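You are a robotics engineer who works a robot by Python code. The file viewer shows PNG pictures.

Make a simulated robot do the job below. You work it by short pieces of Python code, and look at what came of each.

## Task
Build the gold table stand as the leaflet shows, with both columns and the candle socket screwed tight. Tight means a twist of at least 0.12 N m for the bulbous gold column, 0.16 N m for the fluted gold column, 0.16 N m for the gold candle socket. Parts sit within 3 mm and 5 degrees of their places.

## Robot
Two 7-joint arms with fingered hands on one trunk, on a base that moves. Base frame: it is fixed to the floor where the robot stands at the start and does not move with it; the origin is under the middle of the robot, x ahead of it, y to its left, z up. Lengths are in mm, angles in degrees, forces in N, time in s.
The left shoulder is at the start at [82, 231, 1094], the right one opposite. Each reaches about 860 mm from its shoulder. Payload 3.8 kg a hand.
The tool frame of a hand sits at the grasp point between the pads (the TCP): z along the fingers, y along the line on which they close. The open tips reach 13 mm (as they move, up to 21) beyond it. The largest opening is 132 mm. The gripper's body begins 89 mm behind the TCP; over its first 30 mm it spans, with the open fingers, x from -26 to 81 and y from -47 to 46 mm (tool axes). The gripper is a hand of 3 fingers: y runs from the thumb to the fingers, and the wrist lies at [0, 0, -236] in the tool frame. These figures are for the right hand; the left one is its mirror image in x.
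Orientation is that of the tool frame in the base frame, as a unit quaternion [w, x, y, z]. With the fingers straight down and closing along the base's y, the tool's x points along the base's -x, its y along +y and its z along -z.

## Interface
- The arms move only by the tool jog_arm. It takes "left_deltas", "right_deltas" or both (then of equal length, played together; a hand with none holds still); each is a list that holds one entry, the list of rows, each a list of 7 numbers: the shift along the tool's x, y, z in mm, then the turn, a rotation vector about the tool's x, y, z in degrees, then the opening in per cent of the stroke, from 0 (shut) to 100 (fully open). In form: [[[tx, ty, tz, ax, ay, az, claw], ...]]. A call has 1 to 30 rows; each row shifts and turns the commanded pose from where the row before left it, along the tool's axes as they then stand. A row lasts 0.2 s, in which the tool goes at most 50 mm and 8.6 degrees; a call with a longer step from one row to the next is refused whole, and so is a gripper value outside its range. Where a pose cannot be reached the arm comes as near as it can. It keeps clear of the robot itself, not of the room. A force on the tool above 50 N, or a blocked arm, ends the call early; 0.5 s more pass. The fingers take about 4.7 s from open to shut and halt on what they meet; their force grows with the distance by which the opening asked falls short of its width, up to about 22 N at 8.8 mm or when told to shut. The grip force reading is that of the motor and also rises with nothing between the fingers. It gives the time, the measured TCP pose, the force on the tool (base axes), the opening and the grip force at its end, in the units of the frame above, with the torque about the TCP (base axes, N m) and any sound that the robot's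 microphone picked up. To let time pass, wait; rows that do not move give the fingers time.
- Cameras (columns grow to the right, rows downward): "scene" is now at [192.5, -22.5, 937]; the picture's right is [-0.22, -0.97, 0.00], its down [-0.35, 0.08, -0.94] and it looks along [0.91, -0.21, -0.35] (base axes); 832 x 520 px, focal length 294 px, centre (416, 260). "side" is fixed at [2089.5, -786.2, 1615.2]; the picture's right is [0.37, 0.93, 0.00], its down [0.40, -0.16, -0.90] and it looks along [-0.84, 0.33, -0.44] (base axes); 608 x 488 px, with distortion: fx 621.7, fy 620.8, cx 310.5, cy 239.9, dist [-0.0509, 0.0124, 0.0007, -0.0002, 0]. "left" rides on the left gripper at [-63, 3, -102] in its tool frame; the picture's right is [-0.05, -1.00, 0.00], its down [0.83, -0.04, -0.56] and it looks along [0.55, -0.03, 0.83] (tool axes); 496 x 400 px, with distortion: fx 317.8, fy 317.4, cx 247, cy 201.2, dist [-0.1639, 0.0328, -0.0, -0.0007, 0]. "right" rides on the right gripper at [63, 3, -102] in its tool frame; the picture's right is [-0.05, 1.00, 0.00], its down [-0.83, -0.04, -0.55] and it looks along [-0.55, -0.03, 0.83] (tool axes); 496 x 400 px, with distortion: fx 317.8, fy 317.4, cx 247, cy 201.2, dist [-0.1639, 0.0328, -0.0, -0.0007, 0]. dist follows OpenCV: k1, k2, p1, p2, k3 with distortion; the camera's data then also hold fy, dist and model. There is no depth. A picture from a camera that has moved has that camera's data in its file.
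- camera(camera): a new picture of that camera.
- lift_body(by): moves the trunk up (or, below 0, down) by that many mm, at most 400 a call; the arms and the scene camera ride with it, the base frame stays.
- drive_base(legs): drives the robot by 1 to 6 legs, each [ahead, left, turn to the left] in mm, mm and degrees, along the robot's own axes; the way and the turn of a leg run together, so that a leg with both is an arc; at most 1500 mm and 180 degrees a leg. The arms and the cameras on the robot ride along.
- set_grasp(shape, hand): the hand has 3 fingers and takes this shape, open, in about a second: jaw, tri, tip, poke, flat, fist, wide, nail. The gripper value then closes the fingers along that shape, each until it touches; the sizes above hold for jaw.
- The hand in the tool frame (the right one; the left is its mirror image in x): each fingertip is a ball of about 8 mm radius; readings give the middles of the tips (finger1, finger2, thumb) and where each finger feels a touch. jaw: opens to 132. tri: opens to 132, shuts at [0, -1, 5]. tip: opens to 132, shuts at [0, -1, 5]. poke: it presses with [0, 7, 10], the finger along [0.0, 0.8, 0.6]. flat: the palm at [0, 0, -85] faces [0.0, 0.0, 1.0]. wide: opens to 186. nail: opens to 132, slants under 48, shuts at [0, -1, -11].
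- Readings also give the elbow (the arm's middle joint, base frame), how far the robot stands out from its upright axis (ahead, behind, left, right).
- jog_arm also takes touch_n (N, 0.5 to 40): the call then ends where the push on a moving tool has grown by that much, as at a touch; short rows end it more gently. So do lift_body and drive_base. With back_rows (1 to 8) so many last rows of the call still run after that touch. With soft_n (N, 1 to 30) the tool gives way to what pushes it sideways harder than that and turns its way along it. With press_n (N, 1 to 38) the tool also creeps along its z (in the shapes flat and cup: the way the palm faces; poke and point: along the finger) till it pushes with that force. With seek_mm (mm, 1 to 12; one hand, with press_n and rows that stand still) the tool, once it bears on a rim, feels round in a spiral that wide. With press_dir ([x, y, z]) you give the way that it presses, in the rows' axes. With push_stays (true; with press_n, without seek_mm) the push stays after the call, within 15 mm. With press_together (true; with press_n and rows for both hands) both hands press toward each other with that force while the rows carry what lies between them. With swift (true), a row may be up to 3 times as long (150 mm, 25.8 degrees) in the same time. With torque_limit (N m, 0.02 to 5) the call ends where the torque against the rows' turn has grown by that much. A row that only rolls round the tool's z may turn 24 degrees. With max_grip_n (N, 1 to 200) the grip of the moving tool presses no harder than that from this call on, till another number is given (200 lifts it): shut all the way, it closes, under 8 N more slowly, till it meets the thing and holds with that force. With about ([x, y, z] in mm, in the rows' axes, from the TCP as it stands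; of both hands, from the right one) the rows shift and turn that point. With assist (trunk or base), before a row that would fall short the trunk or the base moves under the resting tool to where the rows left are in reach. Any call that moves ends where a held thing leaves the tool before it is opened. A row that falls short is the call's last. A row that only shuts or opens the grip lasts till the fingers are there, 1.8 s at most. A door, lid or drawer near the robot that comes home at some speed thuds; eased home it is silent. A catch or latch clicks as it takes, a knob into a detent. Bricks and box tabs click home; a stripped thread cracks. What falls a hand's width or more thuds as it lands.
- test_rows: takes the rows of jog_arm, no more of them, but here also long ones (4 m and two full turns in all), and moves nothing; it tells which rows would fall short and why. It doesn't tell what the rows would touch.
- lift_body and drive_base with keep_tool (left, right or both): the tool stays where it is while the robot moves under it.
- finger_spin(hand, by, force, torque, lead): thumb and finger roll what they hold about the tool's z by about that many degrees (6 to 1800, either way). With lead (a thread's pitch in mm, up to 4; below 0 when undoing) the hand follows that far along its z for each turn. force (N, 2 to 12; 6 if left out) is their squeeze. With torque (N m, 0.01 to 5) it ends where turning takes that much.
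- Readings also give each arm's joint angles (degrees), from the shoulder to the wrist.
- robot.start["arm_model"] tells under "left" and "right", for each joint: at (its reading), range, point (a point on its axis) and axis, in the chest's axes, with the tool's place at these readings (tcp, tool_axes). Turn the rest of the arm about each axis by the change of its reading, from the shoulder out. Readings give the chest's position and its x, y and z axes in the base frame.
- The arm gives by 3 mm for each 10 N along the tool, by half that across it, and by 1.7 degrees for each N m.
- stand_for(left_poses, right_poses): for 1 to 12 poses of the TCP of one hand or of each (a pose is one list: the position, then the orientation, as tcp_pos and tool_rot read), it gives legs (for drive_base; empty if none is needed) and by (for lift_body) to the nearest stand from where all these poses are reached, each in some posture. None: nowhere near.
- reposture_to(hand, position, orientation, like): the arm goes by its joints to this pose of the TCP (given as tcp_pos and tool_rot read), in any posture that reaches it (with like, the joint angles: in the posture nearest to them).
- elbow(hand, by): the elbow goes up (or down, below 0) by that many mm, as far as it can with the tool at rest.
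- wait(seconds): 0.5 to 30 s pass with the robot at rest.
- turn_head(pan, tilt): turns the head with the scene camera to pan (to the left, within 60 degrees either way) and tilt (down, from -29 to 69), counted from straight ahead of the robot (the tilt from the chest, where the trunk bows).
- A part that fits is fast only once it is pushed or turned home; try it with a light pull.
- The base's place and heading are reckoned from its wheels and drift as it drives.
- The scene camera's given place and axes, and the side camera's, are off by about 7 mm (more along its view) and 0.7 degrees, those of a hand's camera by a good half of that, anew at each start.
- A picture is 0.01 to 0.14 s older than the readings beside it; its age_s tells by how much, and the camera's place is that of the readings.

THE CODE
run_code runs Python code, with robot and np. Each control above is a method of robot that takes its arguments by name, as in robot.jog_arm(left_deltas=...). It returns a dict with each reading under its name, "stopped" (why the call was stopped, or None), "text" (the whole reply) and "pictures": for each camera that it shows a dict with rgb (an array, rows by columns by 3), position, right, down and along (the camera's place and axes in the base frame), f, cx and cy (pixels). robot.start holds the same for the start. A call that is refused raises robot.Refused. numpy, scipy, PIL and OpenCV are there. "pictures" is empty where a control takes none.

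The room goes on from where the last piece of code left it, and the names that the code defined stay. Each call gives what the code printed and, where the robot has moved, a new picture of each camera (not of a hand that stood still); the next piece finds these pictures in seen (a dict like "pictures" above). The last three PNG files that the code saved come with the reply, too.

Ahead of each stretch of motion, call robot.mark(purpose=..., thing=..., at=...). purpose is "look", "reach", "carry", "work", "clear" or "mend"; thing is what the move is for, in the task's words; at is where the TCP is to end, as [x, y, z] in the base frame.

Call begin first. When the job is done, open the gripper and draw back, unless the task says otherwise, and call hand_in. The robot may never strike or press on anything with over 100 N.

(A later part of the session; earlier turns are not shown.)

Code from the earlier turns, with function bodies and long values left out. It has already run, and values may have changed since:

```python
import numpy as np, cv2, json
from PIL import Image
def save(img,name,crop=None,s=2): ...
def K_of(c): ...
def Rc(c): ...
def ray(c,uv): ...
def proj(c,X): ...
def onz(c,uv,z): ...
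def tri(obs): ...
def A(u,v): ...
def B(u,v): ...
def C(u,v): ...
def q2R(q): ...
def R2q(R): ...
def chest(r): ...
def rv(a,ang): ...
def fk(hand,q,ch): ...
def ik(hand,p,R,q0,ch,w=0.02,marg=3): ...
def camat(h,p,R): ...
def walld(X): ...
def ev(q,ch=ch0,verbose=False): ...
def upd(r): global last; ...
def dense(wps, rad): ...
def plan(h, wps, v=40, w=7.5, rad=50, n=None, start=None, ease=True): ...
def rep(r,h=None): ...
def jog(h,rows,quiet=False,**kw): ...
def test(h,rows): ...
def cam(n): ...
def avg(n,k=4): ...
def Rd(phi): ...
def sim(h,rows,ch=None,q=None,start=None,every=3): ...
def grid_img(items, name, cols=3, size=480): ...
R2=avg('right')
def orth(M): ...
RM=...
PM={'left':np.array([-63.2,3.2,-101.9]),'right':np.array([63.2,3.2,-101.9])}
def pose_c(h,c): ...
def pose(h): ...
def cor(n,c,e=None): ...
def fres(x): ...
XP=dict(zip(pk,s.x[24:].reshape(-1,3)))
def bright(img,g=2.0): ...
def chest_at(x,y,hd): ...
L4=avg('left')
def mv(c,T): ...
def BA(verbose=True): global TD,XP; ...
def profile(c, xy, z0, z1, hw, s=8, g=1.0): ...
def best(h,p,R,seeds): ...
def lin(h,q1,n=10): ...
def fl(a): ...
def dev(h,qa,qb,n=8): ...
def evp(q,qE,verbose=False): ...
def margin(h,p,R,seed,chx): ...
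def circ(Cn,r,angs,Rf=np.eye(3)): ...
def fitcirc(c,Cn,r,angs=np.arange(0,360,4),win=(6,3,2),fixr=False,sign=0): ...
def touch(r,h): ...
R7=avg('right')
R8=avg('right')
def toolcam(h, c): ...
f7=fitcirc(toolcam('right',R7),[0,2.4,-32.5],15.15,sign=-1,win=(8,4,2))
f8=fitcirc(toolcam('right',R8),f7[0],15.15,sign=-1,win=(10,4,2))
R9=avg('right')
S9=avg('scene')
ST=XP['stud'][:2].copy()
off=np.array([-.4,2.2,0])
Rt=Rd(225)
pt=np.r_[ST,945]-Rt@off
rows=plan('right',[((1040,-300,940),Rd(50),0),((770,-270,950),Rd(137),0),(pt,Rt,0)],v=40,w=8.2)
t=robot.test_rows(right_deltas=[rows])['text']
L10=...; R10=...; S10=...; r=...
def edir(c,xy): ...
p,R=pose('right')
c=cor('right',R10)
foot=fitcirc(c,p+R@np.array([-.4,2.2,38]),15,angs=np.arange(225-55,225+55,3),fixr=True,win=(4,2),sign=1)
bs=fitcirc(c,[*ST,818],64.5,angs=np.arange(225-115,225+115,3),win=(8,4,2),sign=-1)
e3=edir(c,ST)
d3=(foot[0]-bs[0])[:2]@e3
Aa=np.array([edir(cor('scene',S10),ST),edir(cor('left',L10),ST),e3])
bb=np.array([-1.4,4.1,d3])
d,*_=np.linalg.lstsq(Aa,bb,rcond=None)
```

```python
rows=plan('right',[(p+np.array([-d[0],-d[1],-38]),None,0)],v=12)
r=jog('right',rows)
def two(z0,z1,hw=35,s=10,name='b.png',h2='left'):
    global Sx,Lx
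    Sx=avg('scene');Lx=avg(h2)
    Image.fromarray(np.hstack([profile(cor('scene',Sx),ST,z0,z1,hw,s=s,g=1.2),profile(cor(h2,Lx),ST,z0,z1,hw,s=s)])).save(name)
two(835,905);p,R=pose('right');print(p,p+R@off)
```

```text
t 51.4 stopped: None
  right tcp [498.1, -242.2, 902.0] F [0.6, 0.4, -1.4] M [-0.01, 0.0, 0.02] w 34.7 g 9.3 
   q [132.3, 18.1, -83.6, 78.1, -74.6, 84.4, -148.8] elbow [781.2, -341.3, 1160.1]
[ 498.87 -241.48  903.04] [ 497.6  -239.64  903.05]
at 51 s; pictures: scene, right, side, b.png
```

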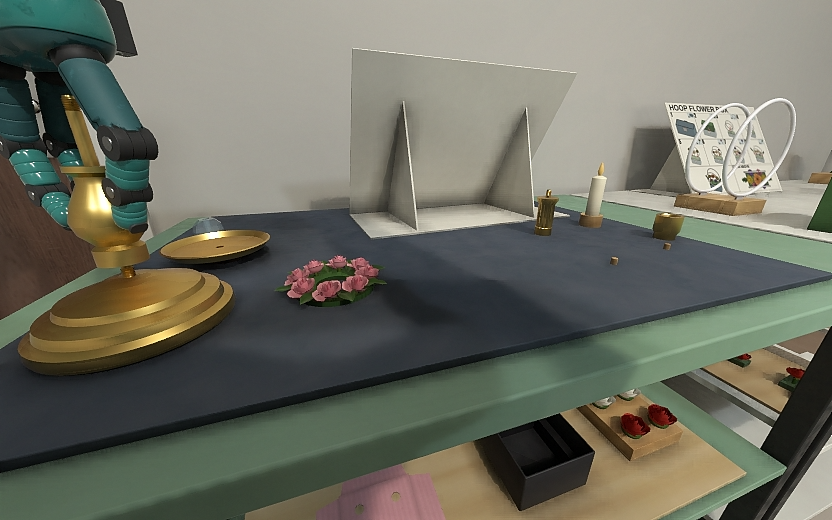

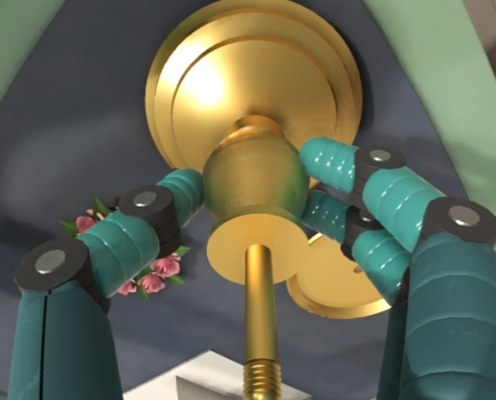

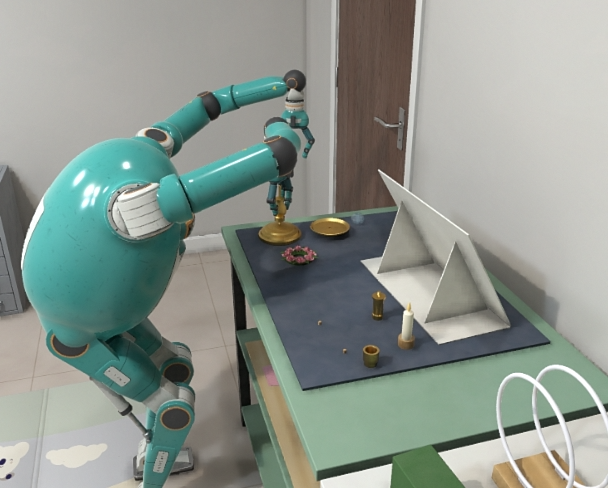

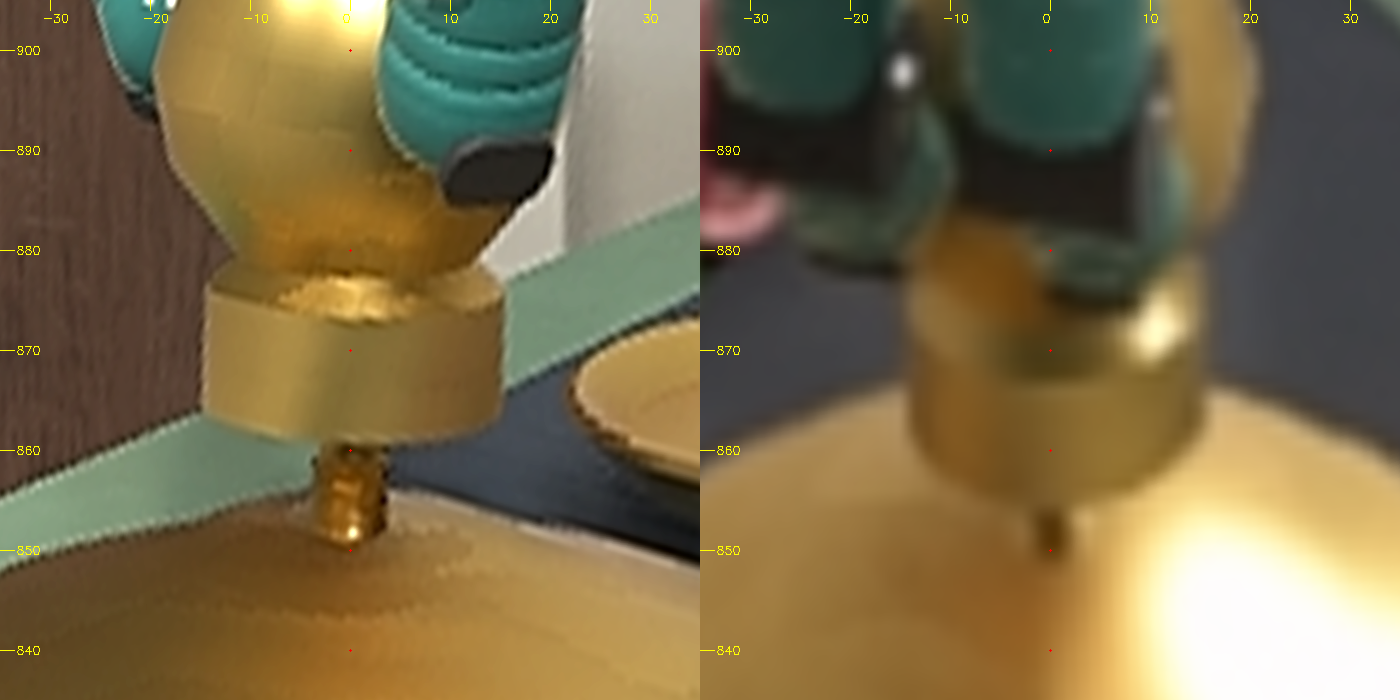

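```python
def flange(z=-32.5,rr=15.15,c0=(-.5,2.3)):
    f=fitcirc(toolcam('right',avg('right',2)),[*c0,z],rr,win=(9,4,2));return f[0].round(2),round(f[1],2),round(f[2],2)
print(flange())
r=jog('right',[[0,0,1.2,0,0,0,0]]*9,touch_n=2.5);touch(r,'right')
two(835,905);p,R=pose('right');print(p,p+R@off,flange())
```

```text
(array([ -1.67,   2.49, -32.5 ]), np.float64(14.77), 0.48)
t 53.6 stopped: stopped in row 8 (right hand): the force on the tool changed by as much as was asked; the commanded pose now lies on the row's line, as far along as the tool got
  right tcp [496.3, -241.6, 897.0] F [-0.3, -0.8, 0.3] M [0.04, 0.02, 0.03] w 34.3 g 8.8 
   q [131.8, 17.8, -83.9, 78.2, -75.2, 83.9, -148.6] elbow [778.2, -343.8, 1158.5]
{'right_gripper_width': 34.3, 'right_grip_force': 8.8, 'right_shape': 'jaw', 'right_fingertips': [[11.2, 24.6, 3.7], [-12.1, 26.3, 4.6], [-0.2, -23.2, 4.2]], 'right_touch': [[9.3, 20.1, 6.7], [-9.0, 21.1, 7.0], [1.0, -18.4, 6.8]], "right joints allow a turn about the tool's z of": [360.0, -20.0]} {'stopped in row 8 (right hand)': "the force on the tool changed by as much as was asked; the commanded pose now lies on the row's line, as far along as the tool got"}
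[ 495.94 -240.46  896.8 ] [ 494.66 -238.63  896.82] (array([  1.08,   2.56, -32.5 ]), np.float64(14.76), 0.2)
at 54 s; pictures: scene, right, side, b.png
```

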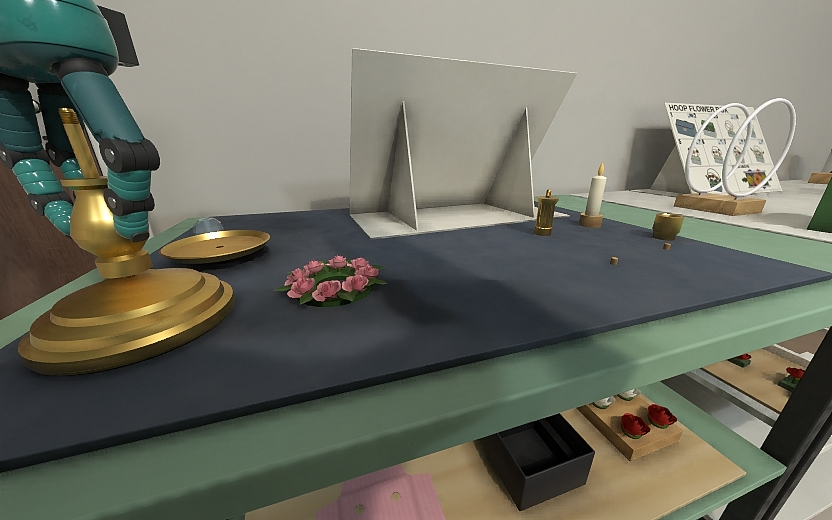

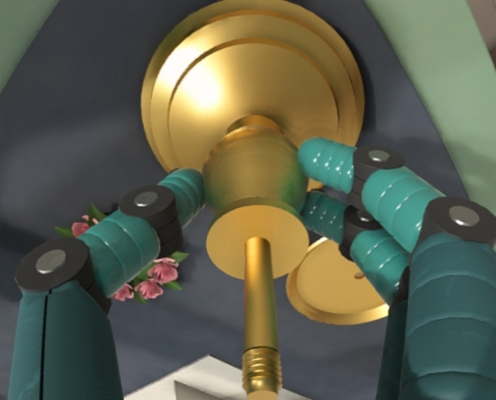

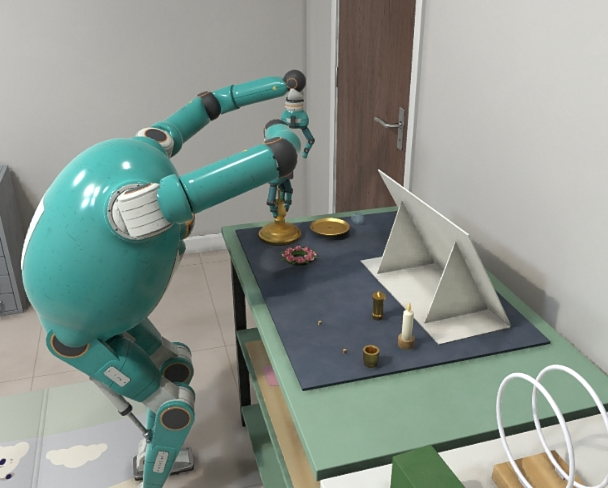

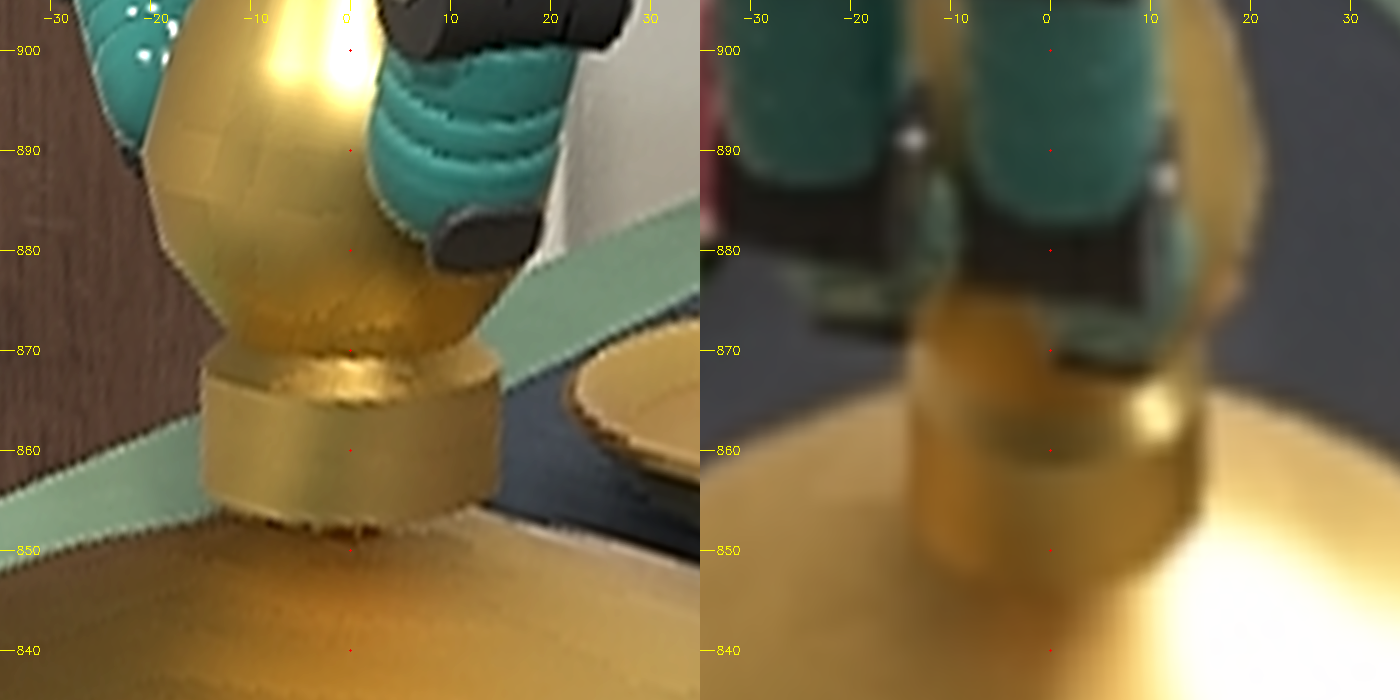

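```python
S11=Sx
robot.mark(purpose="work",thing="bulbous gold column",at=fl([*ST,891]))
AX=[0.0,2.3,0.0]
try:
    r=jog('right',[[0,0,0,0,0,a,0] for a in [10]+[20]*15+[10]],about=AX,press_n=3,torque_limit=0.18)
except robot.Refused as ex: print(ex)
touch(r,'right');print(r['text'][-500:])
two(835,905);p,R=pose('right');print(p,flange())
```

```text
t 57.5 stopped: None
  right tcp [497.6, -241.3, 895.2] F [1.3, -0.2, 0.4] M [0.04, 0.04, 0.04] w 33.0 g 8.9 
   q [154.5, 13.3, -116.6, 77.2, -39.4, 61.6, 155.4] elbow [725.8, -392.3, 1252.3]
{'right_gripper_width': 33.0, 'right_grip_force': 8.9, 'right_shape': 'jaw', 'right_fingertips': [[11.6, 26.0, 5.0], [-12.1, 26.3, 4.6], [0.3, -22.9, 4.1]], 'right_touch': [[8.8, 21.1, 6.8], [-9.6, 21.1, 7.0], [0.7, -17.2, 6.3]], "right joints allow a turn about the tool's z of": [40.0, -340.0]} {}
[-9.6, 21.1, 7.0], [0.7, -17.2, 6.3]]
right_joint angles: [154.5, 13.3, -116.6, 77.2, -39.4, 61.6, 155.4]
right_elbow: [725.8, -392.3, 1252.3]
right joints allow a turn about the tool's z of: [40.0, -340.0]
trunk travel left (down, up): [-374.0, 107.0]
robot x, y, heading: [562.3, -701.1, 79.2]
stands out: [600.0, 280.0, 567.0, 307.0]
chest position: [572.1, -658.2, 1073.3]
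chest axes: [[0.1665, 0.8766, -0.4514], [-0.9824, 0.1866, -0.0001], [0.0842, 0.4435, 0.8923]]
head pan, tilt: [-12.9, 20.7]
[ 498.87 -240.29  895.47] (array([  1.81,   2.96, -32.5 ]), np.float64(14.65), 0.14)
at 58 s; pictures: scene, right, side, b.png
```

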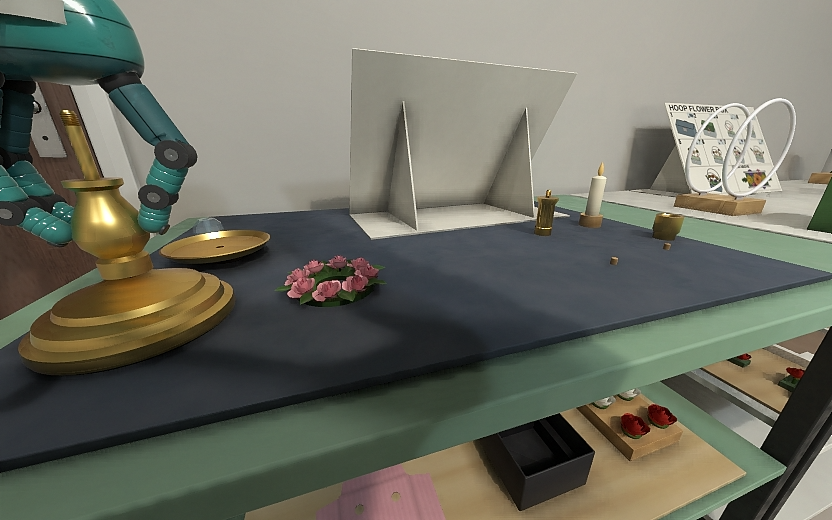

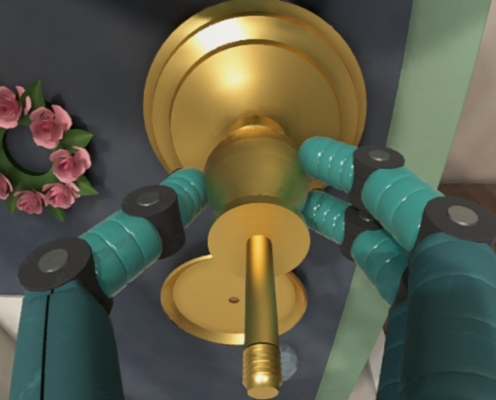

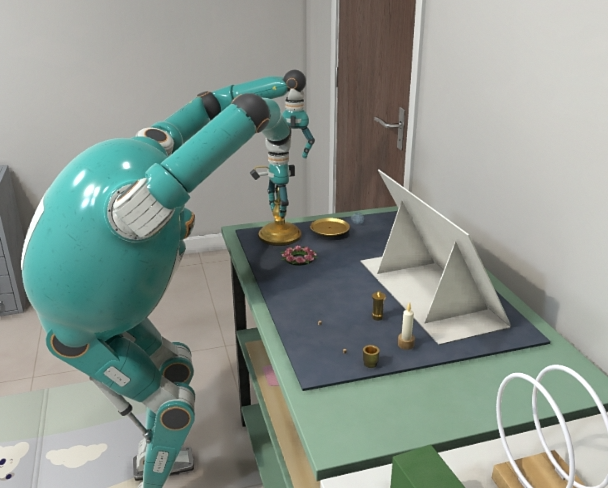

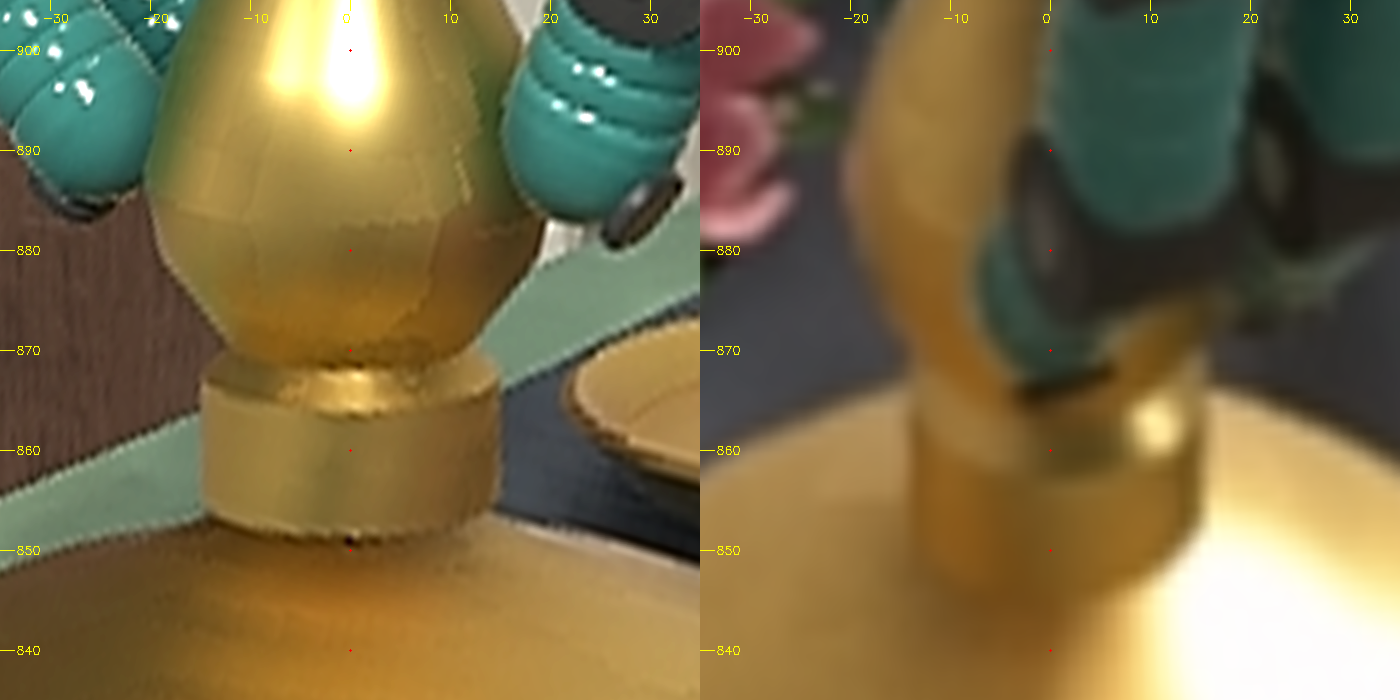

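```python
S12=Sx
def stroke(h,AX,openpct,grip,back=330,fwd=330,tl=0.08,press=3,step=22):
    n=int(np.ceil(back/23.5));rows=[[0,0,0,0,0,0,openpct]]+[[0,0,0,0,0,-back/n,openpct]]*n
    r=jog(h,rows,quiet=True,about=AX)
    if r['stopped']: rep(r,h);return r
    r=jog(h,[[0,0,0,0,0,0,0]],quiet=True,max_grip_n=grip);print('regrip',r[h+'_gripper_width'],r[h+'_grip_force'],r.get(h+'_touch'))
    R0=q2R(r[h+'_tool_rot'])
    n=int(np.ceil(fwd/step));r=jog(h,[[0,0,0,0,0,fwd/n,0]]*n,about=AX,press_n=press,torque_limit=tl)
    D=R0.T@q2R(r[h+'_tool_rot']);print('turned',round(np.degrees(np.arctan2(D[1,0],D[0,0]))%360,1));touch(r,h);return r
r=stroke('right',AX,35,7.5,back=325,fwd=330)
S13=avg('scene');print(flange())
Image.fromarray(np.hstack([profile(cor('scene',x),ST,840,975,26,s=9,g=1.2) for x in (S11,S12,S13)])).save('b.png')
```

```text
regrip 34.1 5.0 [[9.1, 20.9, 6.9], [-8.4, 21.0, 7.4], [0.9, -18.8, 7.3]]
t 67.0 stopped: None
  right tcp [497.6, -240.6, 893.2] F [-1.8, 1.8, 3.4] M [0.01, 0.03, 0.02] w 32.9 g 7.1 
   q [146.4, 16.4, -105.3, 77.6, -53.7, 68.1, 168.0] elbow [752.6, -368.0, 1223.6]
turned 329.7
{'right_gripper_width': 32.9, 'right_grip_force': 7.1, 'right_shape': 'jaw', 'right_fingertips': [[12.0, 25.8, 5.0], [-12.1, 24.7, 4.6], [0.0, -23.9, 4.7]], 'right_touch': [[9.2, 21.6, 7.8], [-9.3, 20.3, 7.1], [1.3, -17.1, 7.3]], "right joints allow a turn about the tool's z of": [30.0, -350.0]} {}
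(array([  1.07,   2.32, -32.5 ]), np.float64(14.88), 0.14)
at 67 s; pictures: scene, right, side, b.png
```

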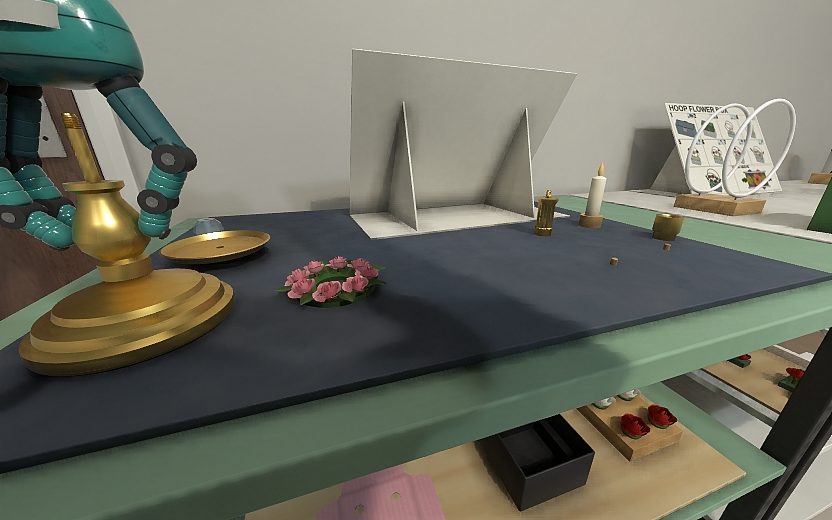

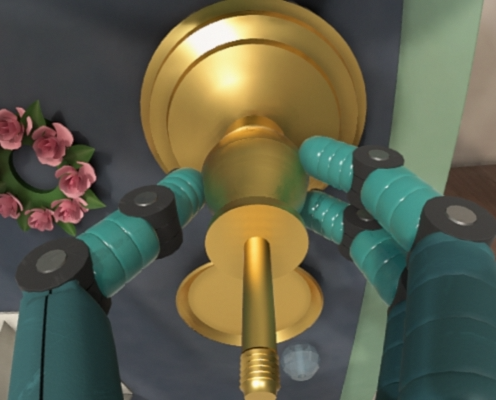

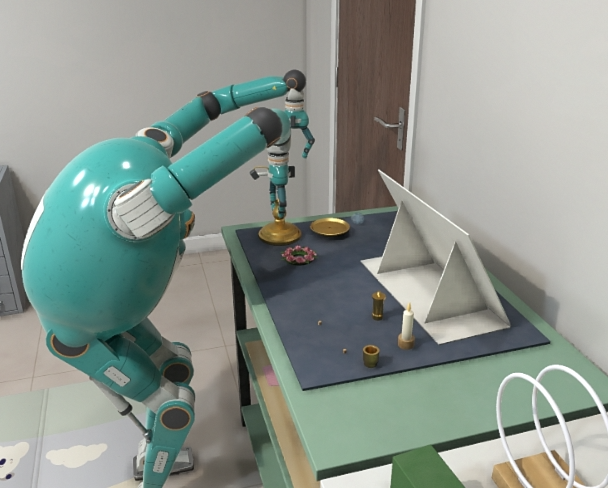

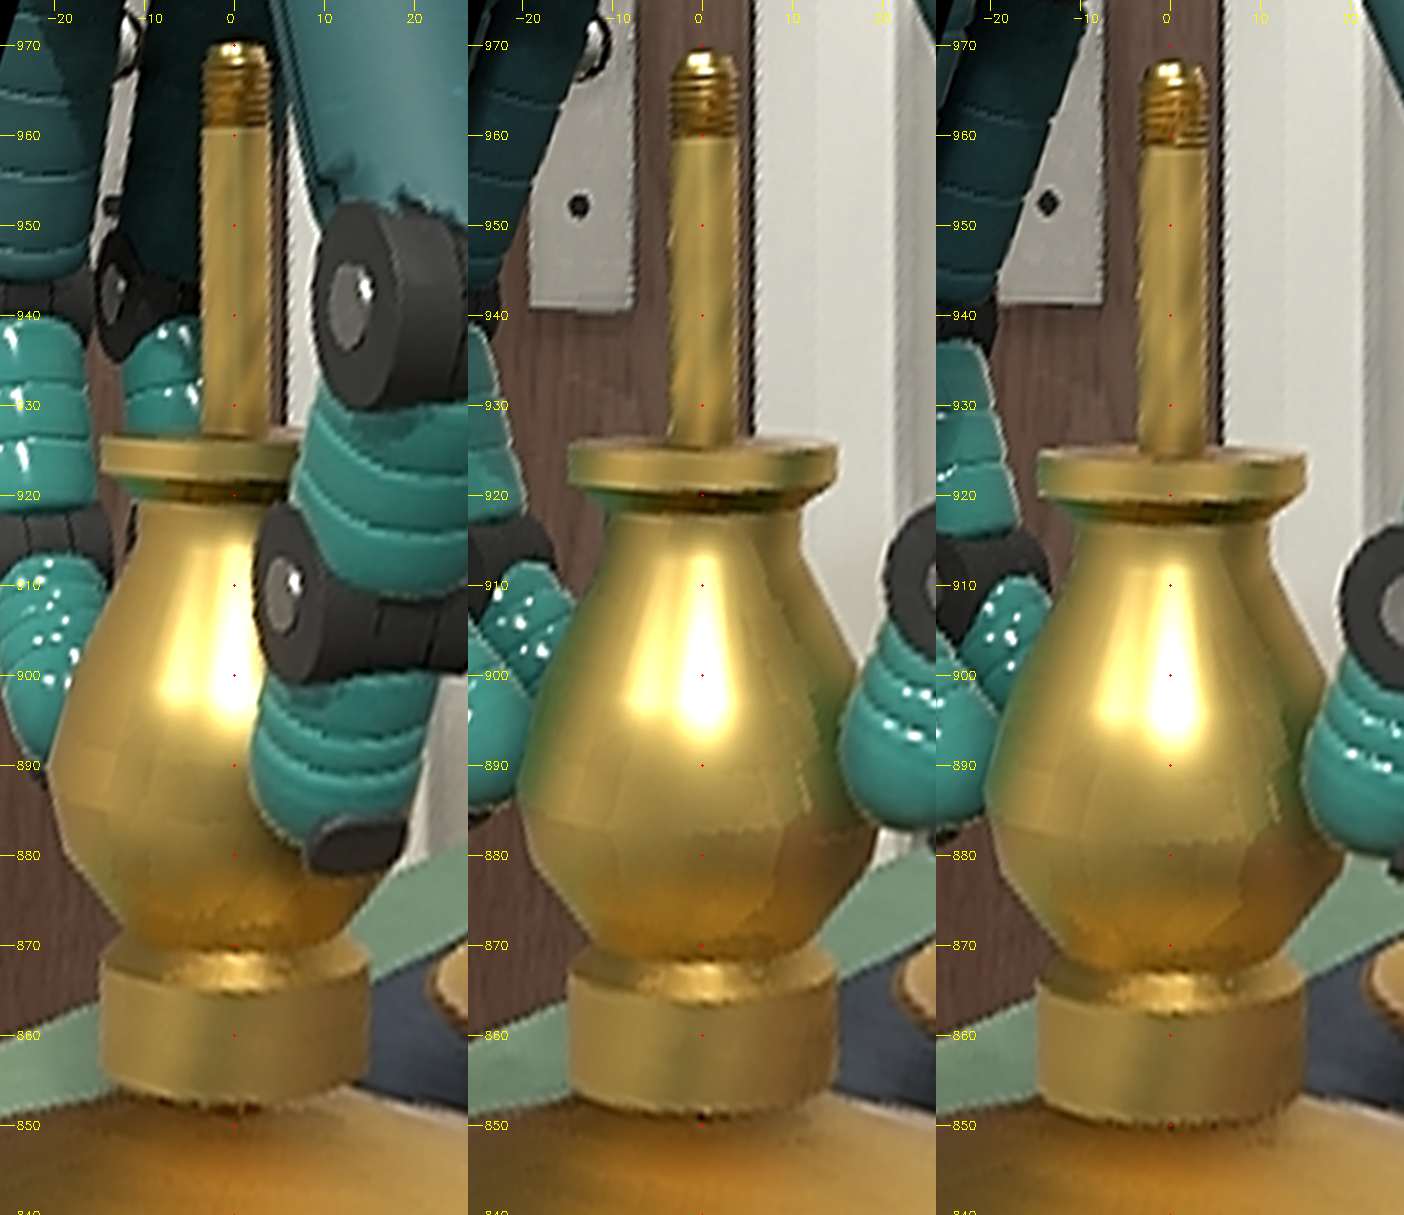

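```python
r=stroke('right',AX,35,7.5,back=330,fwd=325)
S14=avg('scene');print(flange())
Image.fromarray(np.hstack([profile(cor('scene',x),ST,840,975,26,s=9,g=1.2) for x in (S13,S14)])).save('b.png')
```

```text
regrip 35.3 7.8 [[9.6, 20.6, 7.2], [-9.3, 20.6, 7.7], [0.0, -17.4, 6.1]]
t 76.7 stopped: None
  right tcp [497.4, -242.0, 892.0] F [-1.9, 0.9, 3.4] M [-0.02, 0.03, 0.06] w 35.3 g 7.1 
   q [139.7, 17.7, -95.7, 77.7, -63.8, 74.8, 167.7] elbow [765.9, -352.9, 1195.3]
turned 325.3
{'right_gripper_width': 35.3, 'right_grip_force': 7.1, 'right_shape': 'jaw', 'right_fingertips': [[12.1, 26.3, 4.8], [-11.6, 25.6, 5.2], [-0.1, -25.0, 3.9]], 'right_touch': [[8.9, 21.0, 6.9], [-10.2, 20.8, 6.8], [0.5, -17.6, 5.8]], "right joints allow a turn about the tool's z of": [40.0, -340.0]} {}
(array([ -0.15,   1.94, -32.5 ]), np.float64(15.01), 0.14)
at 77 s; pictures: scene, right, side, b.png
```

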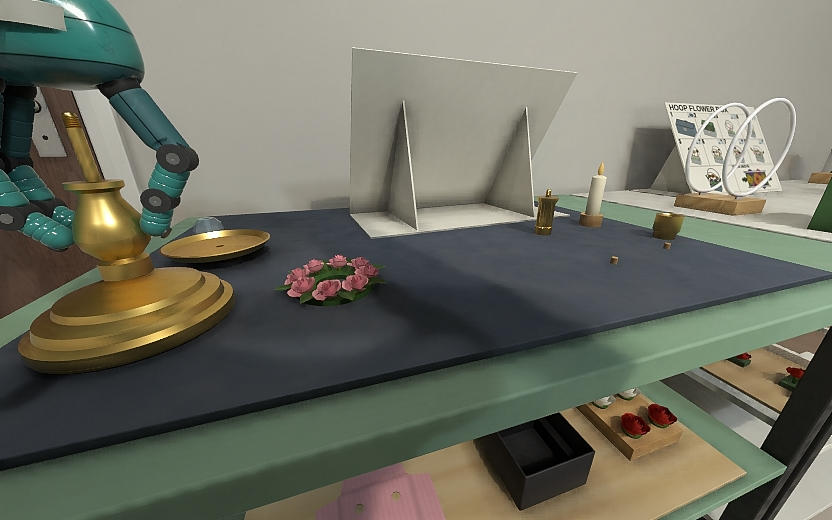

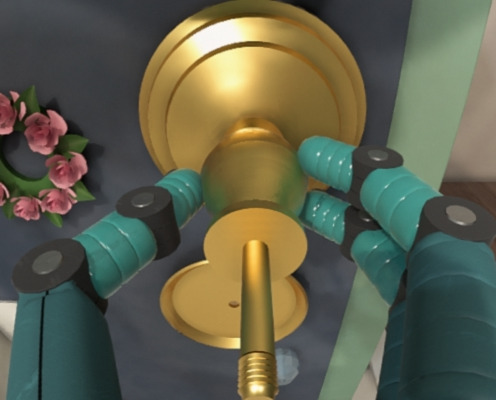

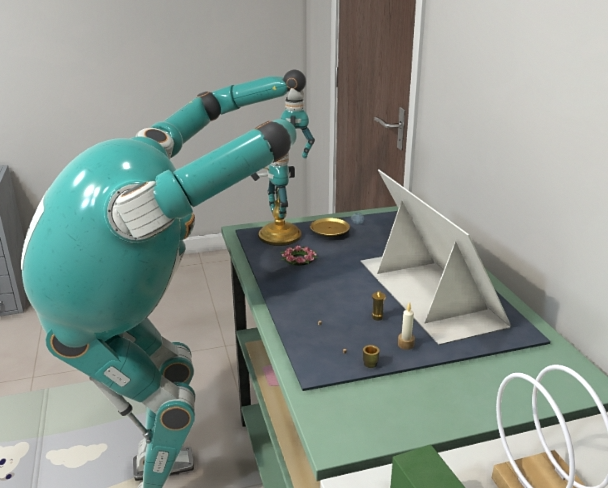

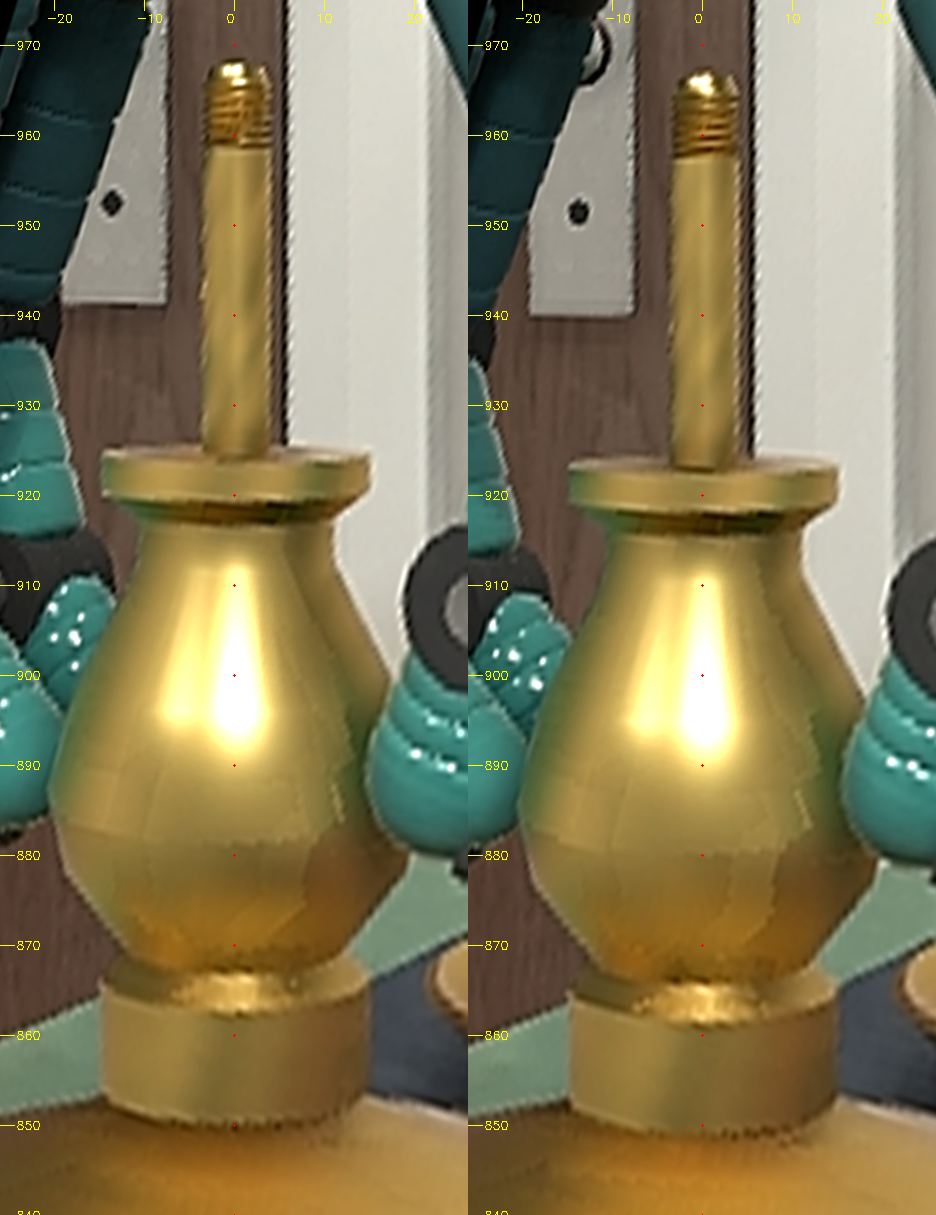

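```python
r=stroke('right',AX,35,7.5,back=330,fwd=325,step=12,press=4)
S15=avg('scene');print(flange())
Image.fromarray(np.hstack([profile(cor('scene',x),ST,840,975,26,s=9,g=1.2) for x in (S14,S15)])).save('b.png')
```

```text
regrip 35.9 7.6 [[8.8, 21.4, 5.2], [-8.3, 20.8, 7.7], [-0.3, -18.3, 6.0]]
t 88.5 stopped: None
  right tcp [497.0, -240.3, 889.6] F [0.3, 1.0, 2.8] M [0.01, -0.03, 0.05] w 35.5 g 7.8 
   q [133.4, 17.3, -87.9, 77.1, -71.9, 80.9, 164.9] elbow [772.2, -339.5, 1164.1]
turned 325.1
{'right_gripper_width': 35.5, 'right_grip_force': 7.8, 'right_shape': 'jaw', 'right_fingertips': [[12.6, 25.3, 5.2], [-11.9, 25.6, 4.9], [-0.7, -25.5, 2.5]], 'right_touch': [[8.5, 19.9, 5.7], [-8.4, 20.0, 5.9], [-1.4, -18.9, 5.8]], "right joints allow a turn about the tool's z of": [10.0, -340.0]} {}
(array([ -0.79,   1.27, -32.5 ]), np.float64(15.23), 0.14)
at 89 s; pictures: scene, right, side, b.png
```

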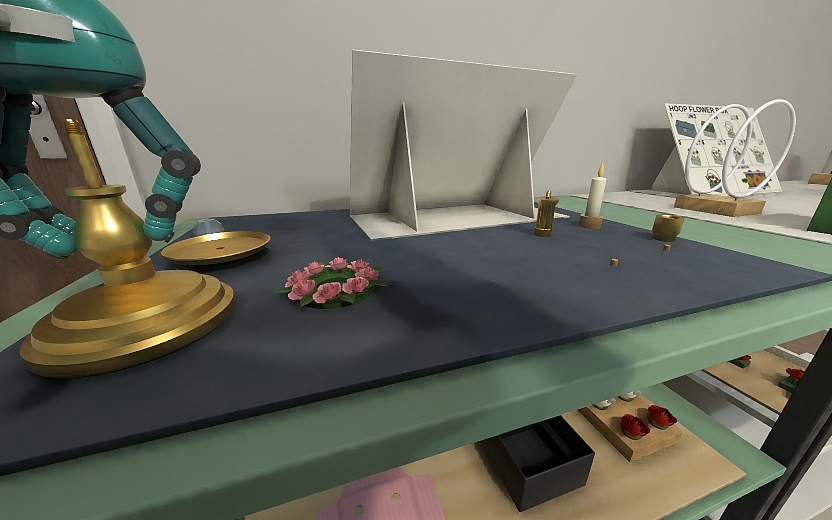

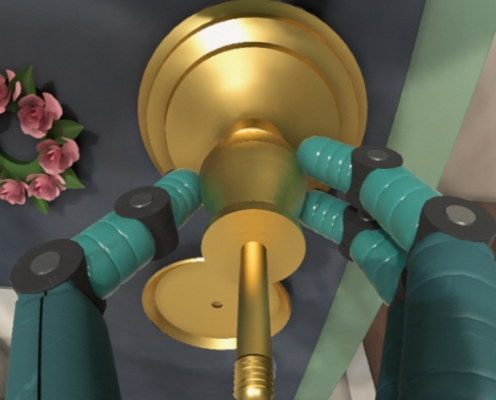

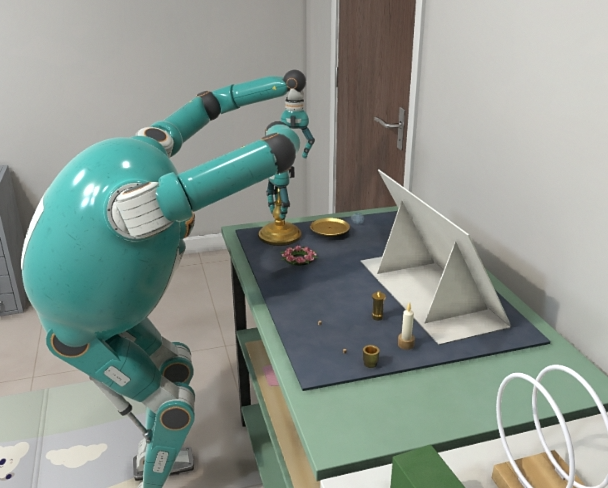

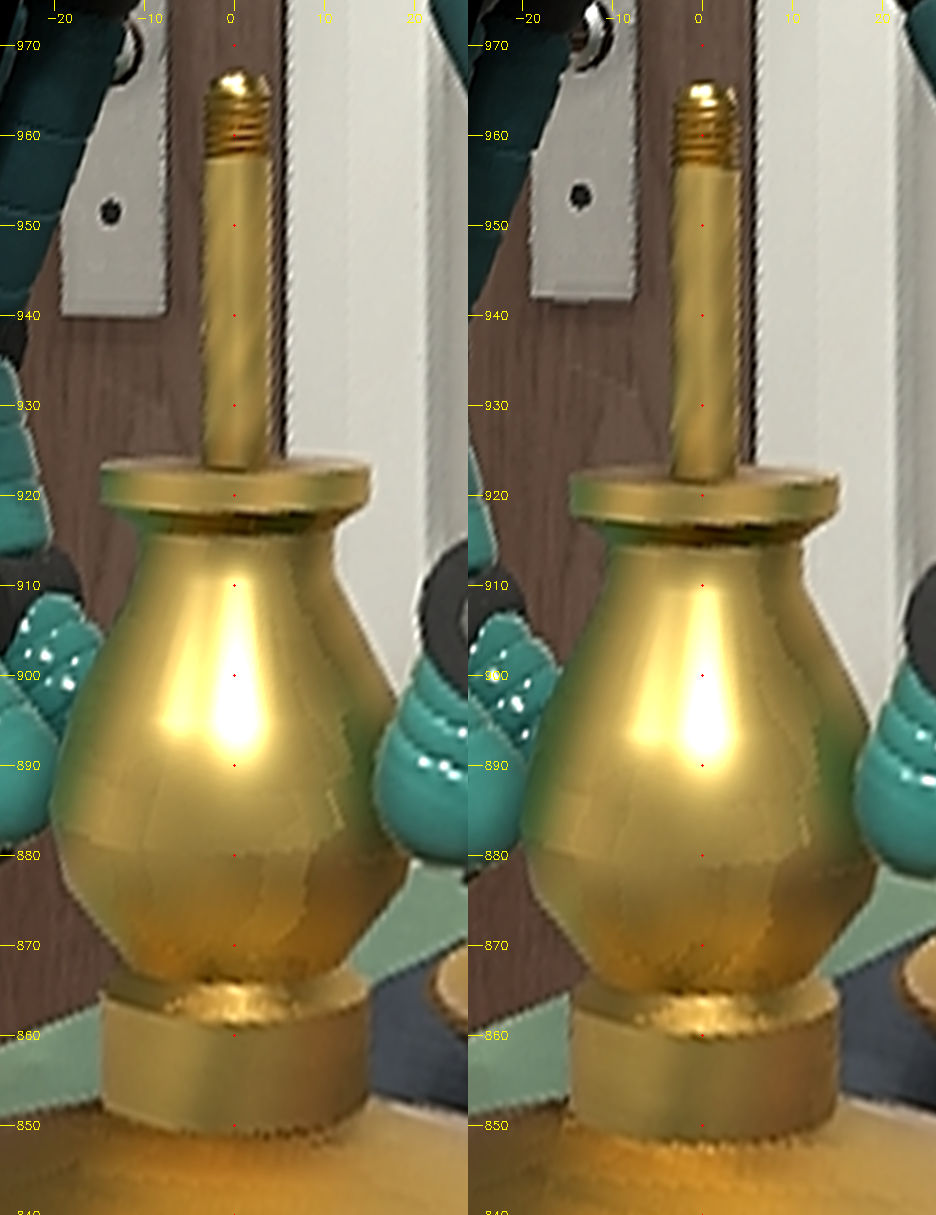

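```python
AX=[-.4,1.7,0]
r=stroke('right',AX,35,7.9,back=320,fwd=300,step=10,press=4)
S16=avg('scene');print(flange())
Image.fromarray(np.hstack([profile(cor('scene',x),ST,840,975,26,s=9,g=1.2) for x in (S15,S16)])).save('b.png')
```

```text
regrip 35.0 7.7 [[10.3, 20.9, 3.5], [-8.1, 19.9, 4.3], [0.2, -19.4, 4.0]]
t 97.1 stopped: stopped in row 15 (right hand): the torque grew by the amount asked; the commanded pose is now the measured one
  right tcp [493.7, -241.2, 886.0] F [-0.4, 0.1, -0.6] M [0.01, -0.04, -0.1] w 34.9 g 8.0 
   q [124.2, 15.4, -75.5, 76.9, -84.1, 90.4, -22.4] elbow [775.3, -337.1, 1120.4]
turned 130.3
{'right_gripper_width': 34.9, 'right_grip_force': 8.0, 'right_shape': 'jaw', 'right_fingertips': [[12.2, 25.0, 4.7], [-11.3, 25.6, 4.5], [-0.8, -24.1, 5.2]], 'right_touch': [[9.8, 19.9, 3.9], [-9.4, 19.6, 3.5], [-0.6, -18.7, 3.3]], "right joints allow a turn about the tool's z of": [230.0, -150.0]} {'stopped in row 15 (right hand)': 'the torque grew by the amount asked; the commanded pose is now the measured one'}
(array([ -4.73,   1.82, -32.5 ]), np.float64(16.19), 0.2)
at 97 s; pictures: scene, right, side, b.png
```

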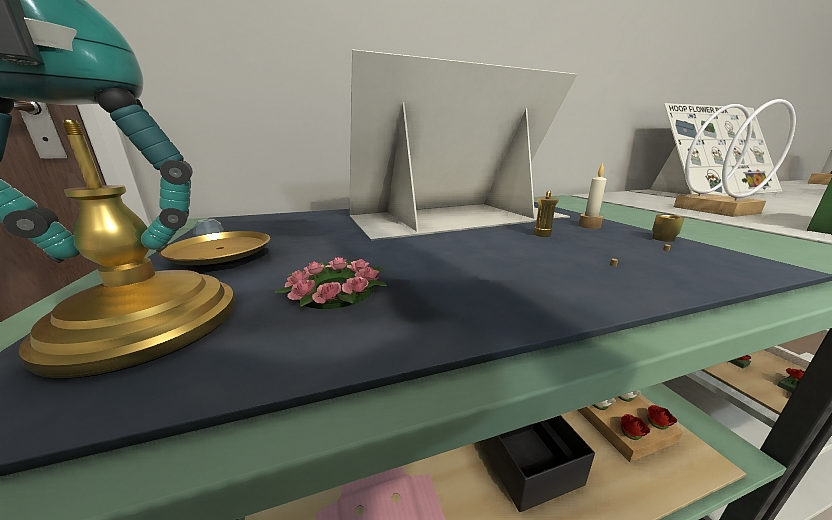

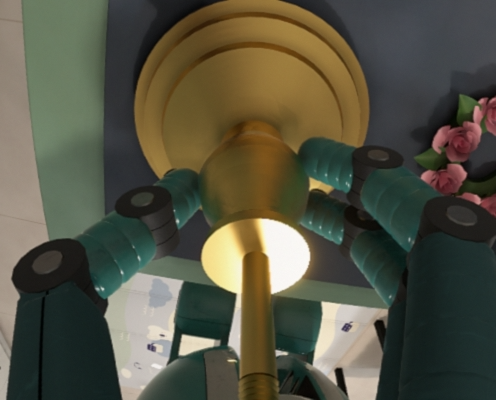

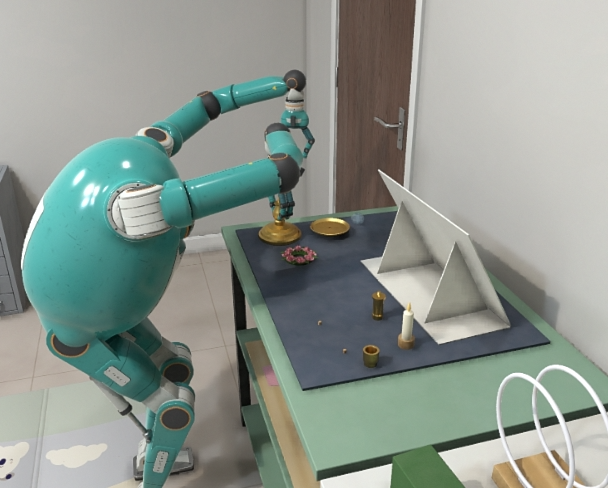

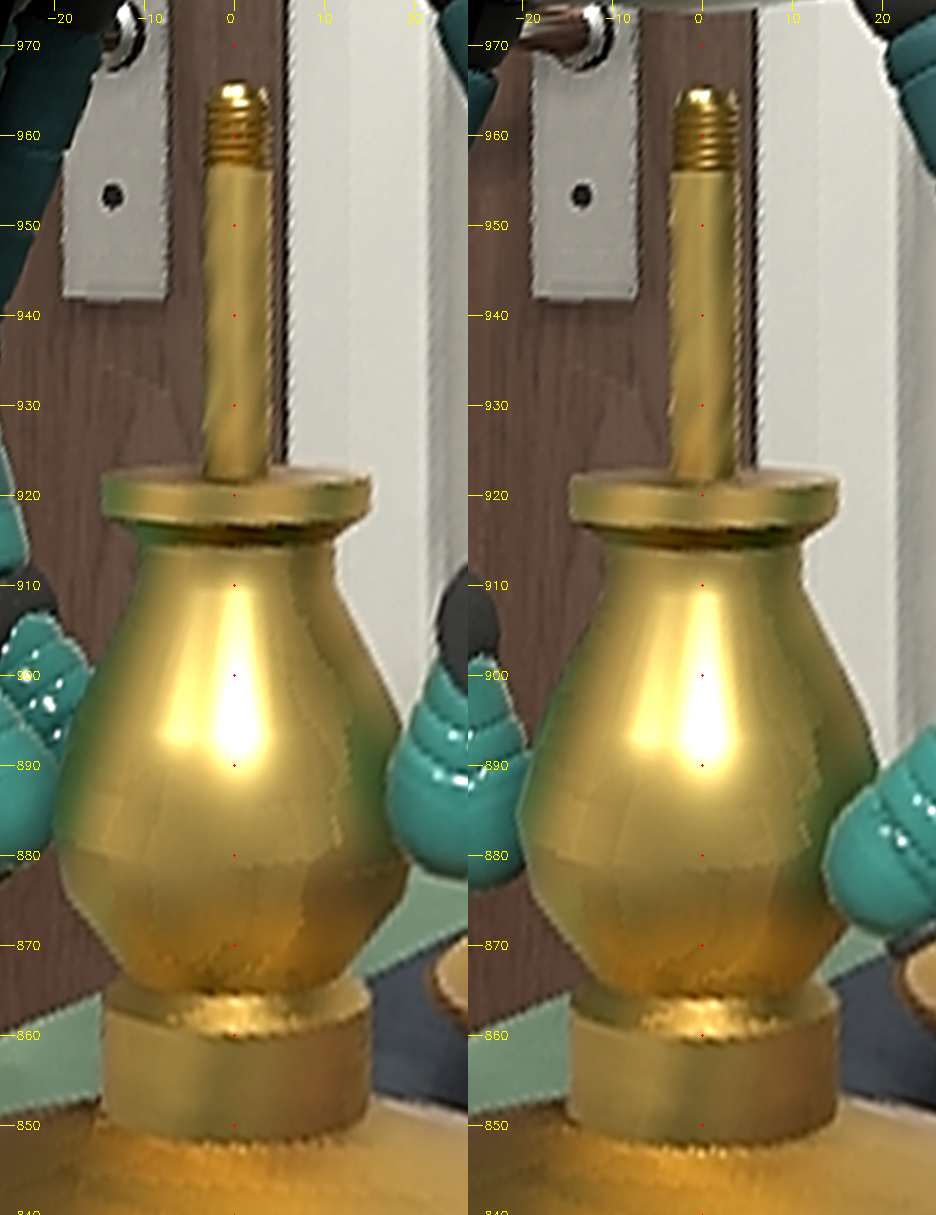

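```python
c=robot.camera(camera='side');print([k for k in c.keys()][:12],c.get('right_moment'),robot.camera(camera='side').get('right_moment'))
def yaw(r,h):
    R=q2R(r[h+'_tool_rot']);return round(float(np.degrees(np.arctan2(R[1,0],R[0,0]))),1)
def tighten(h,AX,goal,grip,nmax=10,step=4,**kw):
    for i in range(nmax):
        r=jog(h,[[0,0,0,0,0,step/2,0]]*2,quiet=True,about=AX,max_grip_n=grip,**kw)
        print(i,r['clock'],'yaw',yaw(r,h),'z',r[h+'_tcp_pos'][2],'F',r[h+'_wrist_force'],'M',r[h+'_moment'],'w',r[h+'_gripper_width'],'g',r[h+'_grip_force'],r['stopped'],[ (k,v) for k,v in r.items() if 'sound' in k or 'heard' in k])
        if r['stopped'] or r[h+'_moment'][2]>=goal: break
    return r
r=tighten('right',[-1,1.5,0],0.18,12,nmax=8,press_n=3)
touch(r,'right')
```

```text
['stopped', 'text', 'taken', 'pictures'] None None
0 97.9 yaw 96.2 z 885.5 F [-0.5, 0.2, 3.1] M [0.0, -0.03, 0.14] w 34.1 g 12.0 None []
1 98.6 yaw 92.3 z 885.0 F [-0.8, -2.2, 2.6] M [0.02, -0.02, 0.19] w 34.1 g 12.1 None []
{'right_gripper_width': 34.1, 'right_grip_force': 12.1, 'right_shape': 'jaw', 'right_fingertips': [[11.7, 25.2, 5.0], [-12.3, 24.9, 5.6], [-0.8, -24.1, 5.2]], 'right_touch': [[8.9, 19.9, 4.5], [-9.1, 20.3, 4.1], [1.4, -19.0, 2.2]], "right joints allow a turn about the tool's z of": [190.0, -150.0]} {}
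at 99 s; pictures: scene, right, side
```

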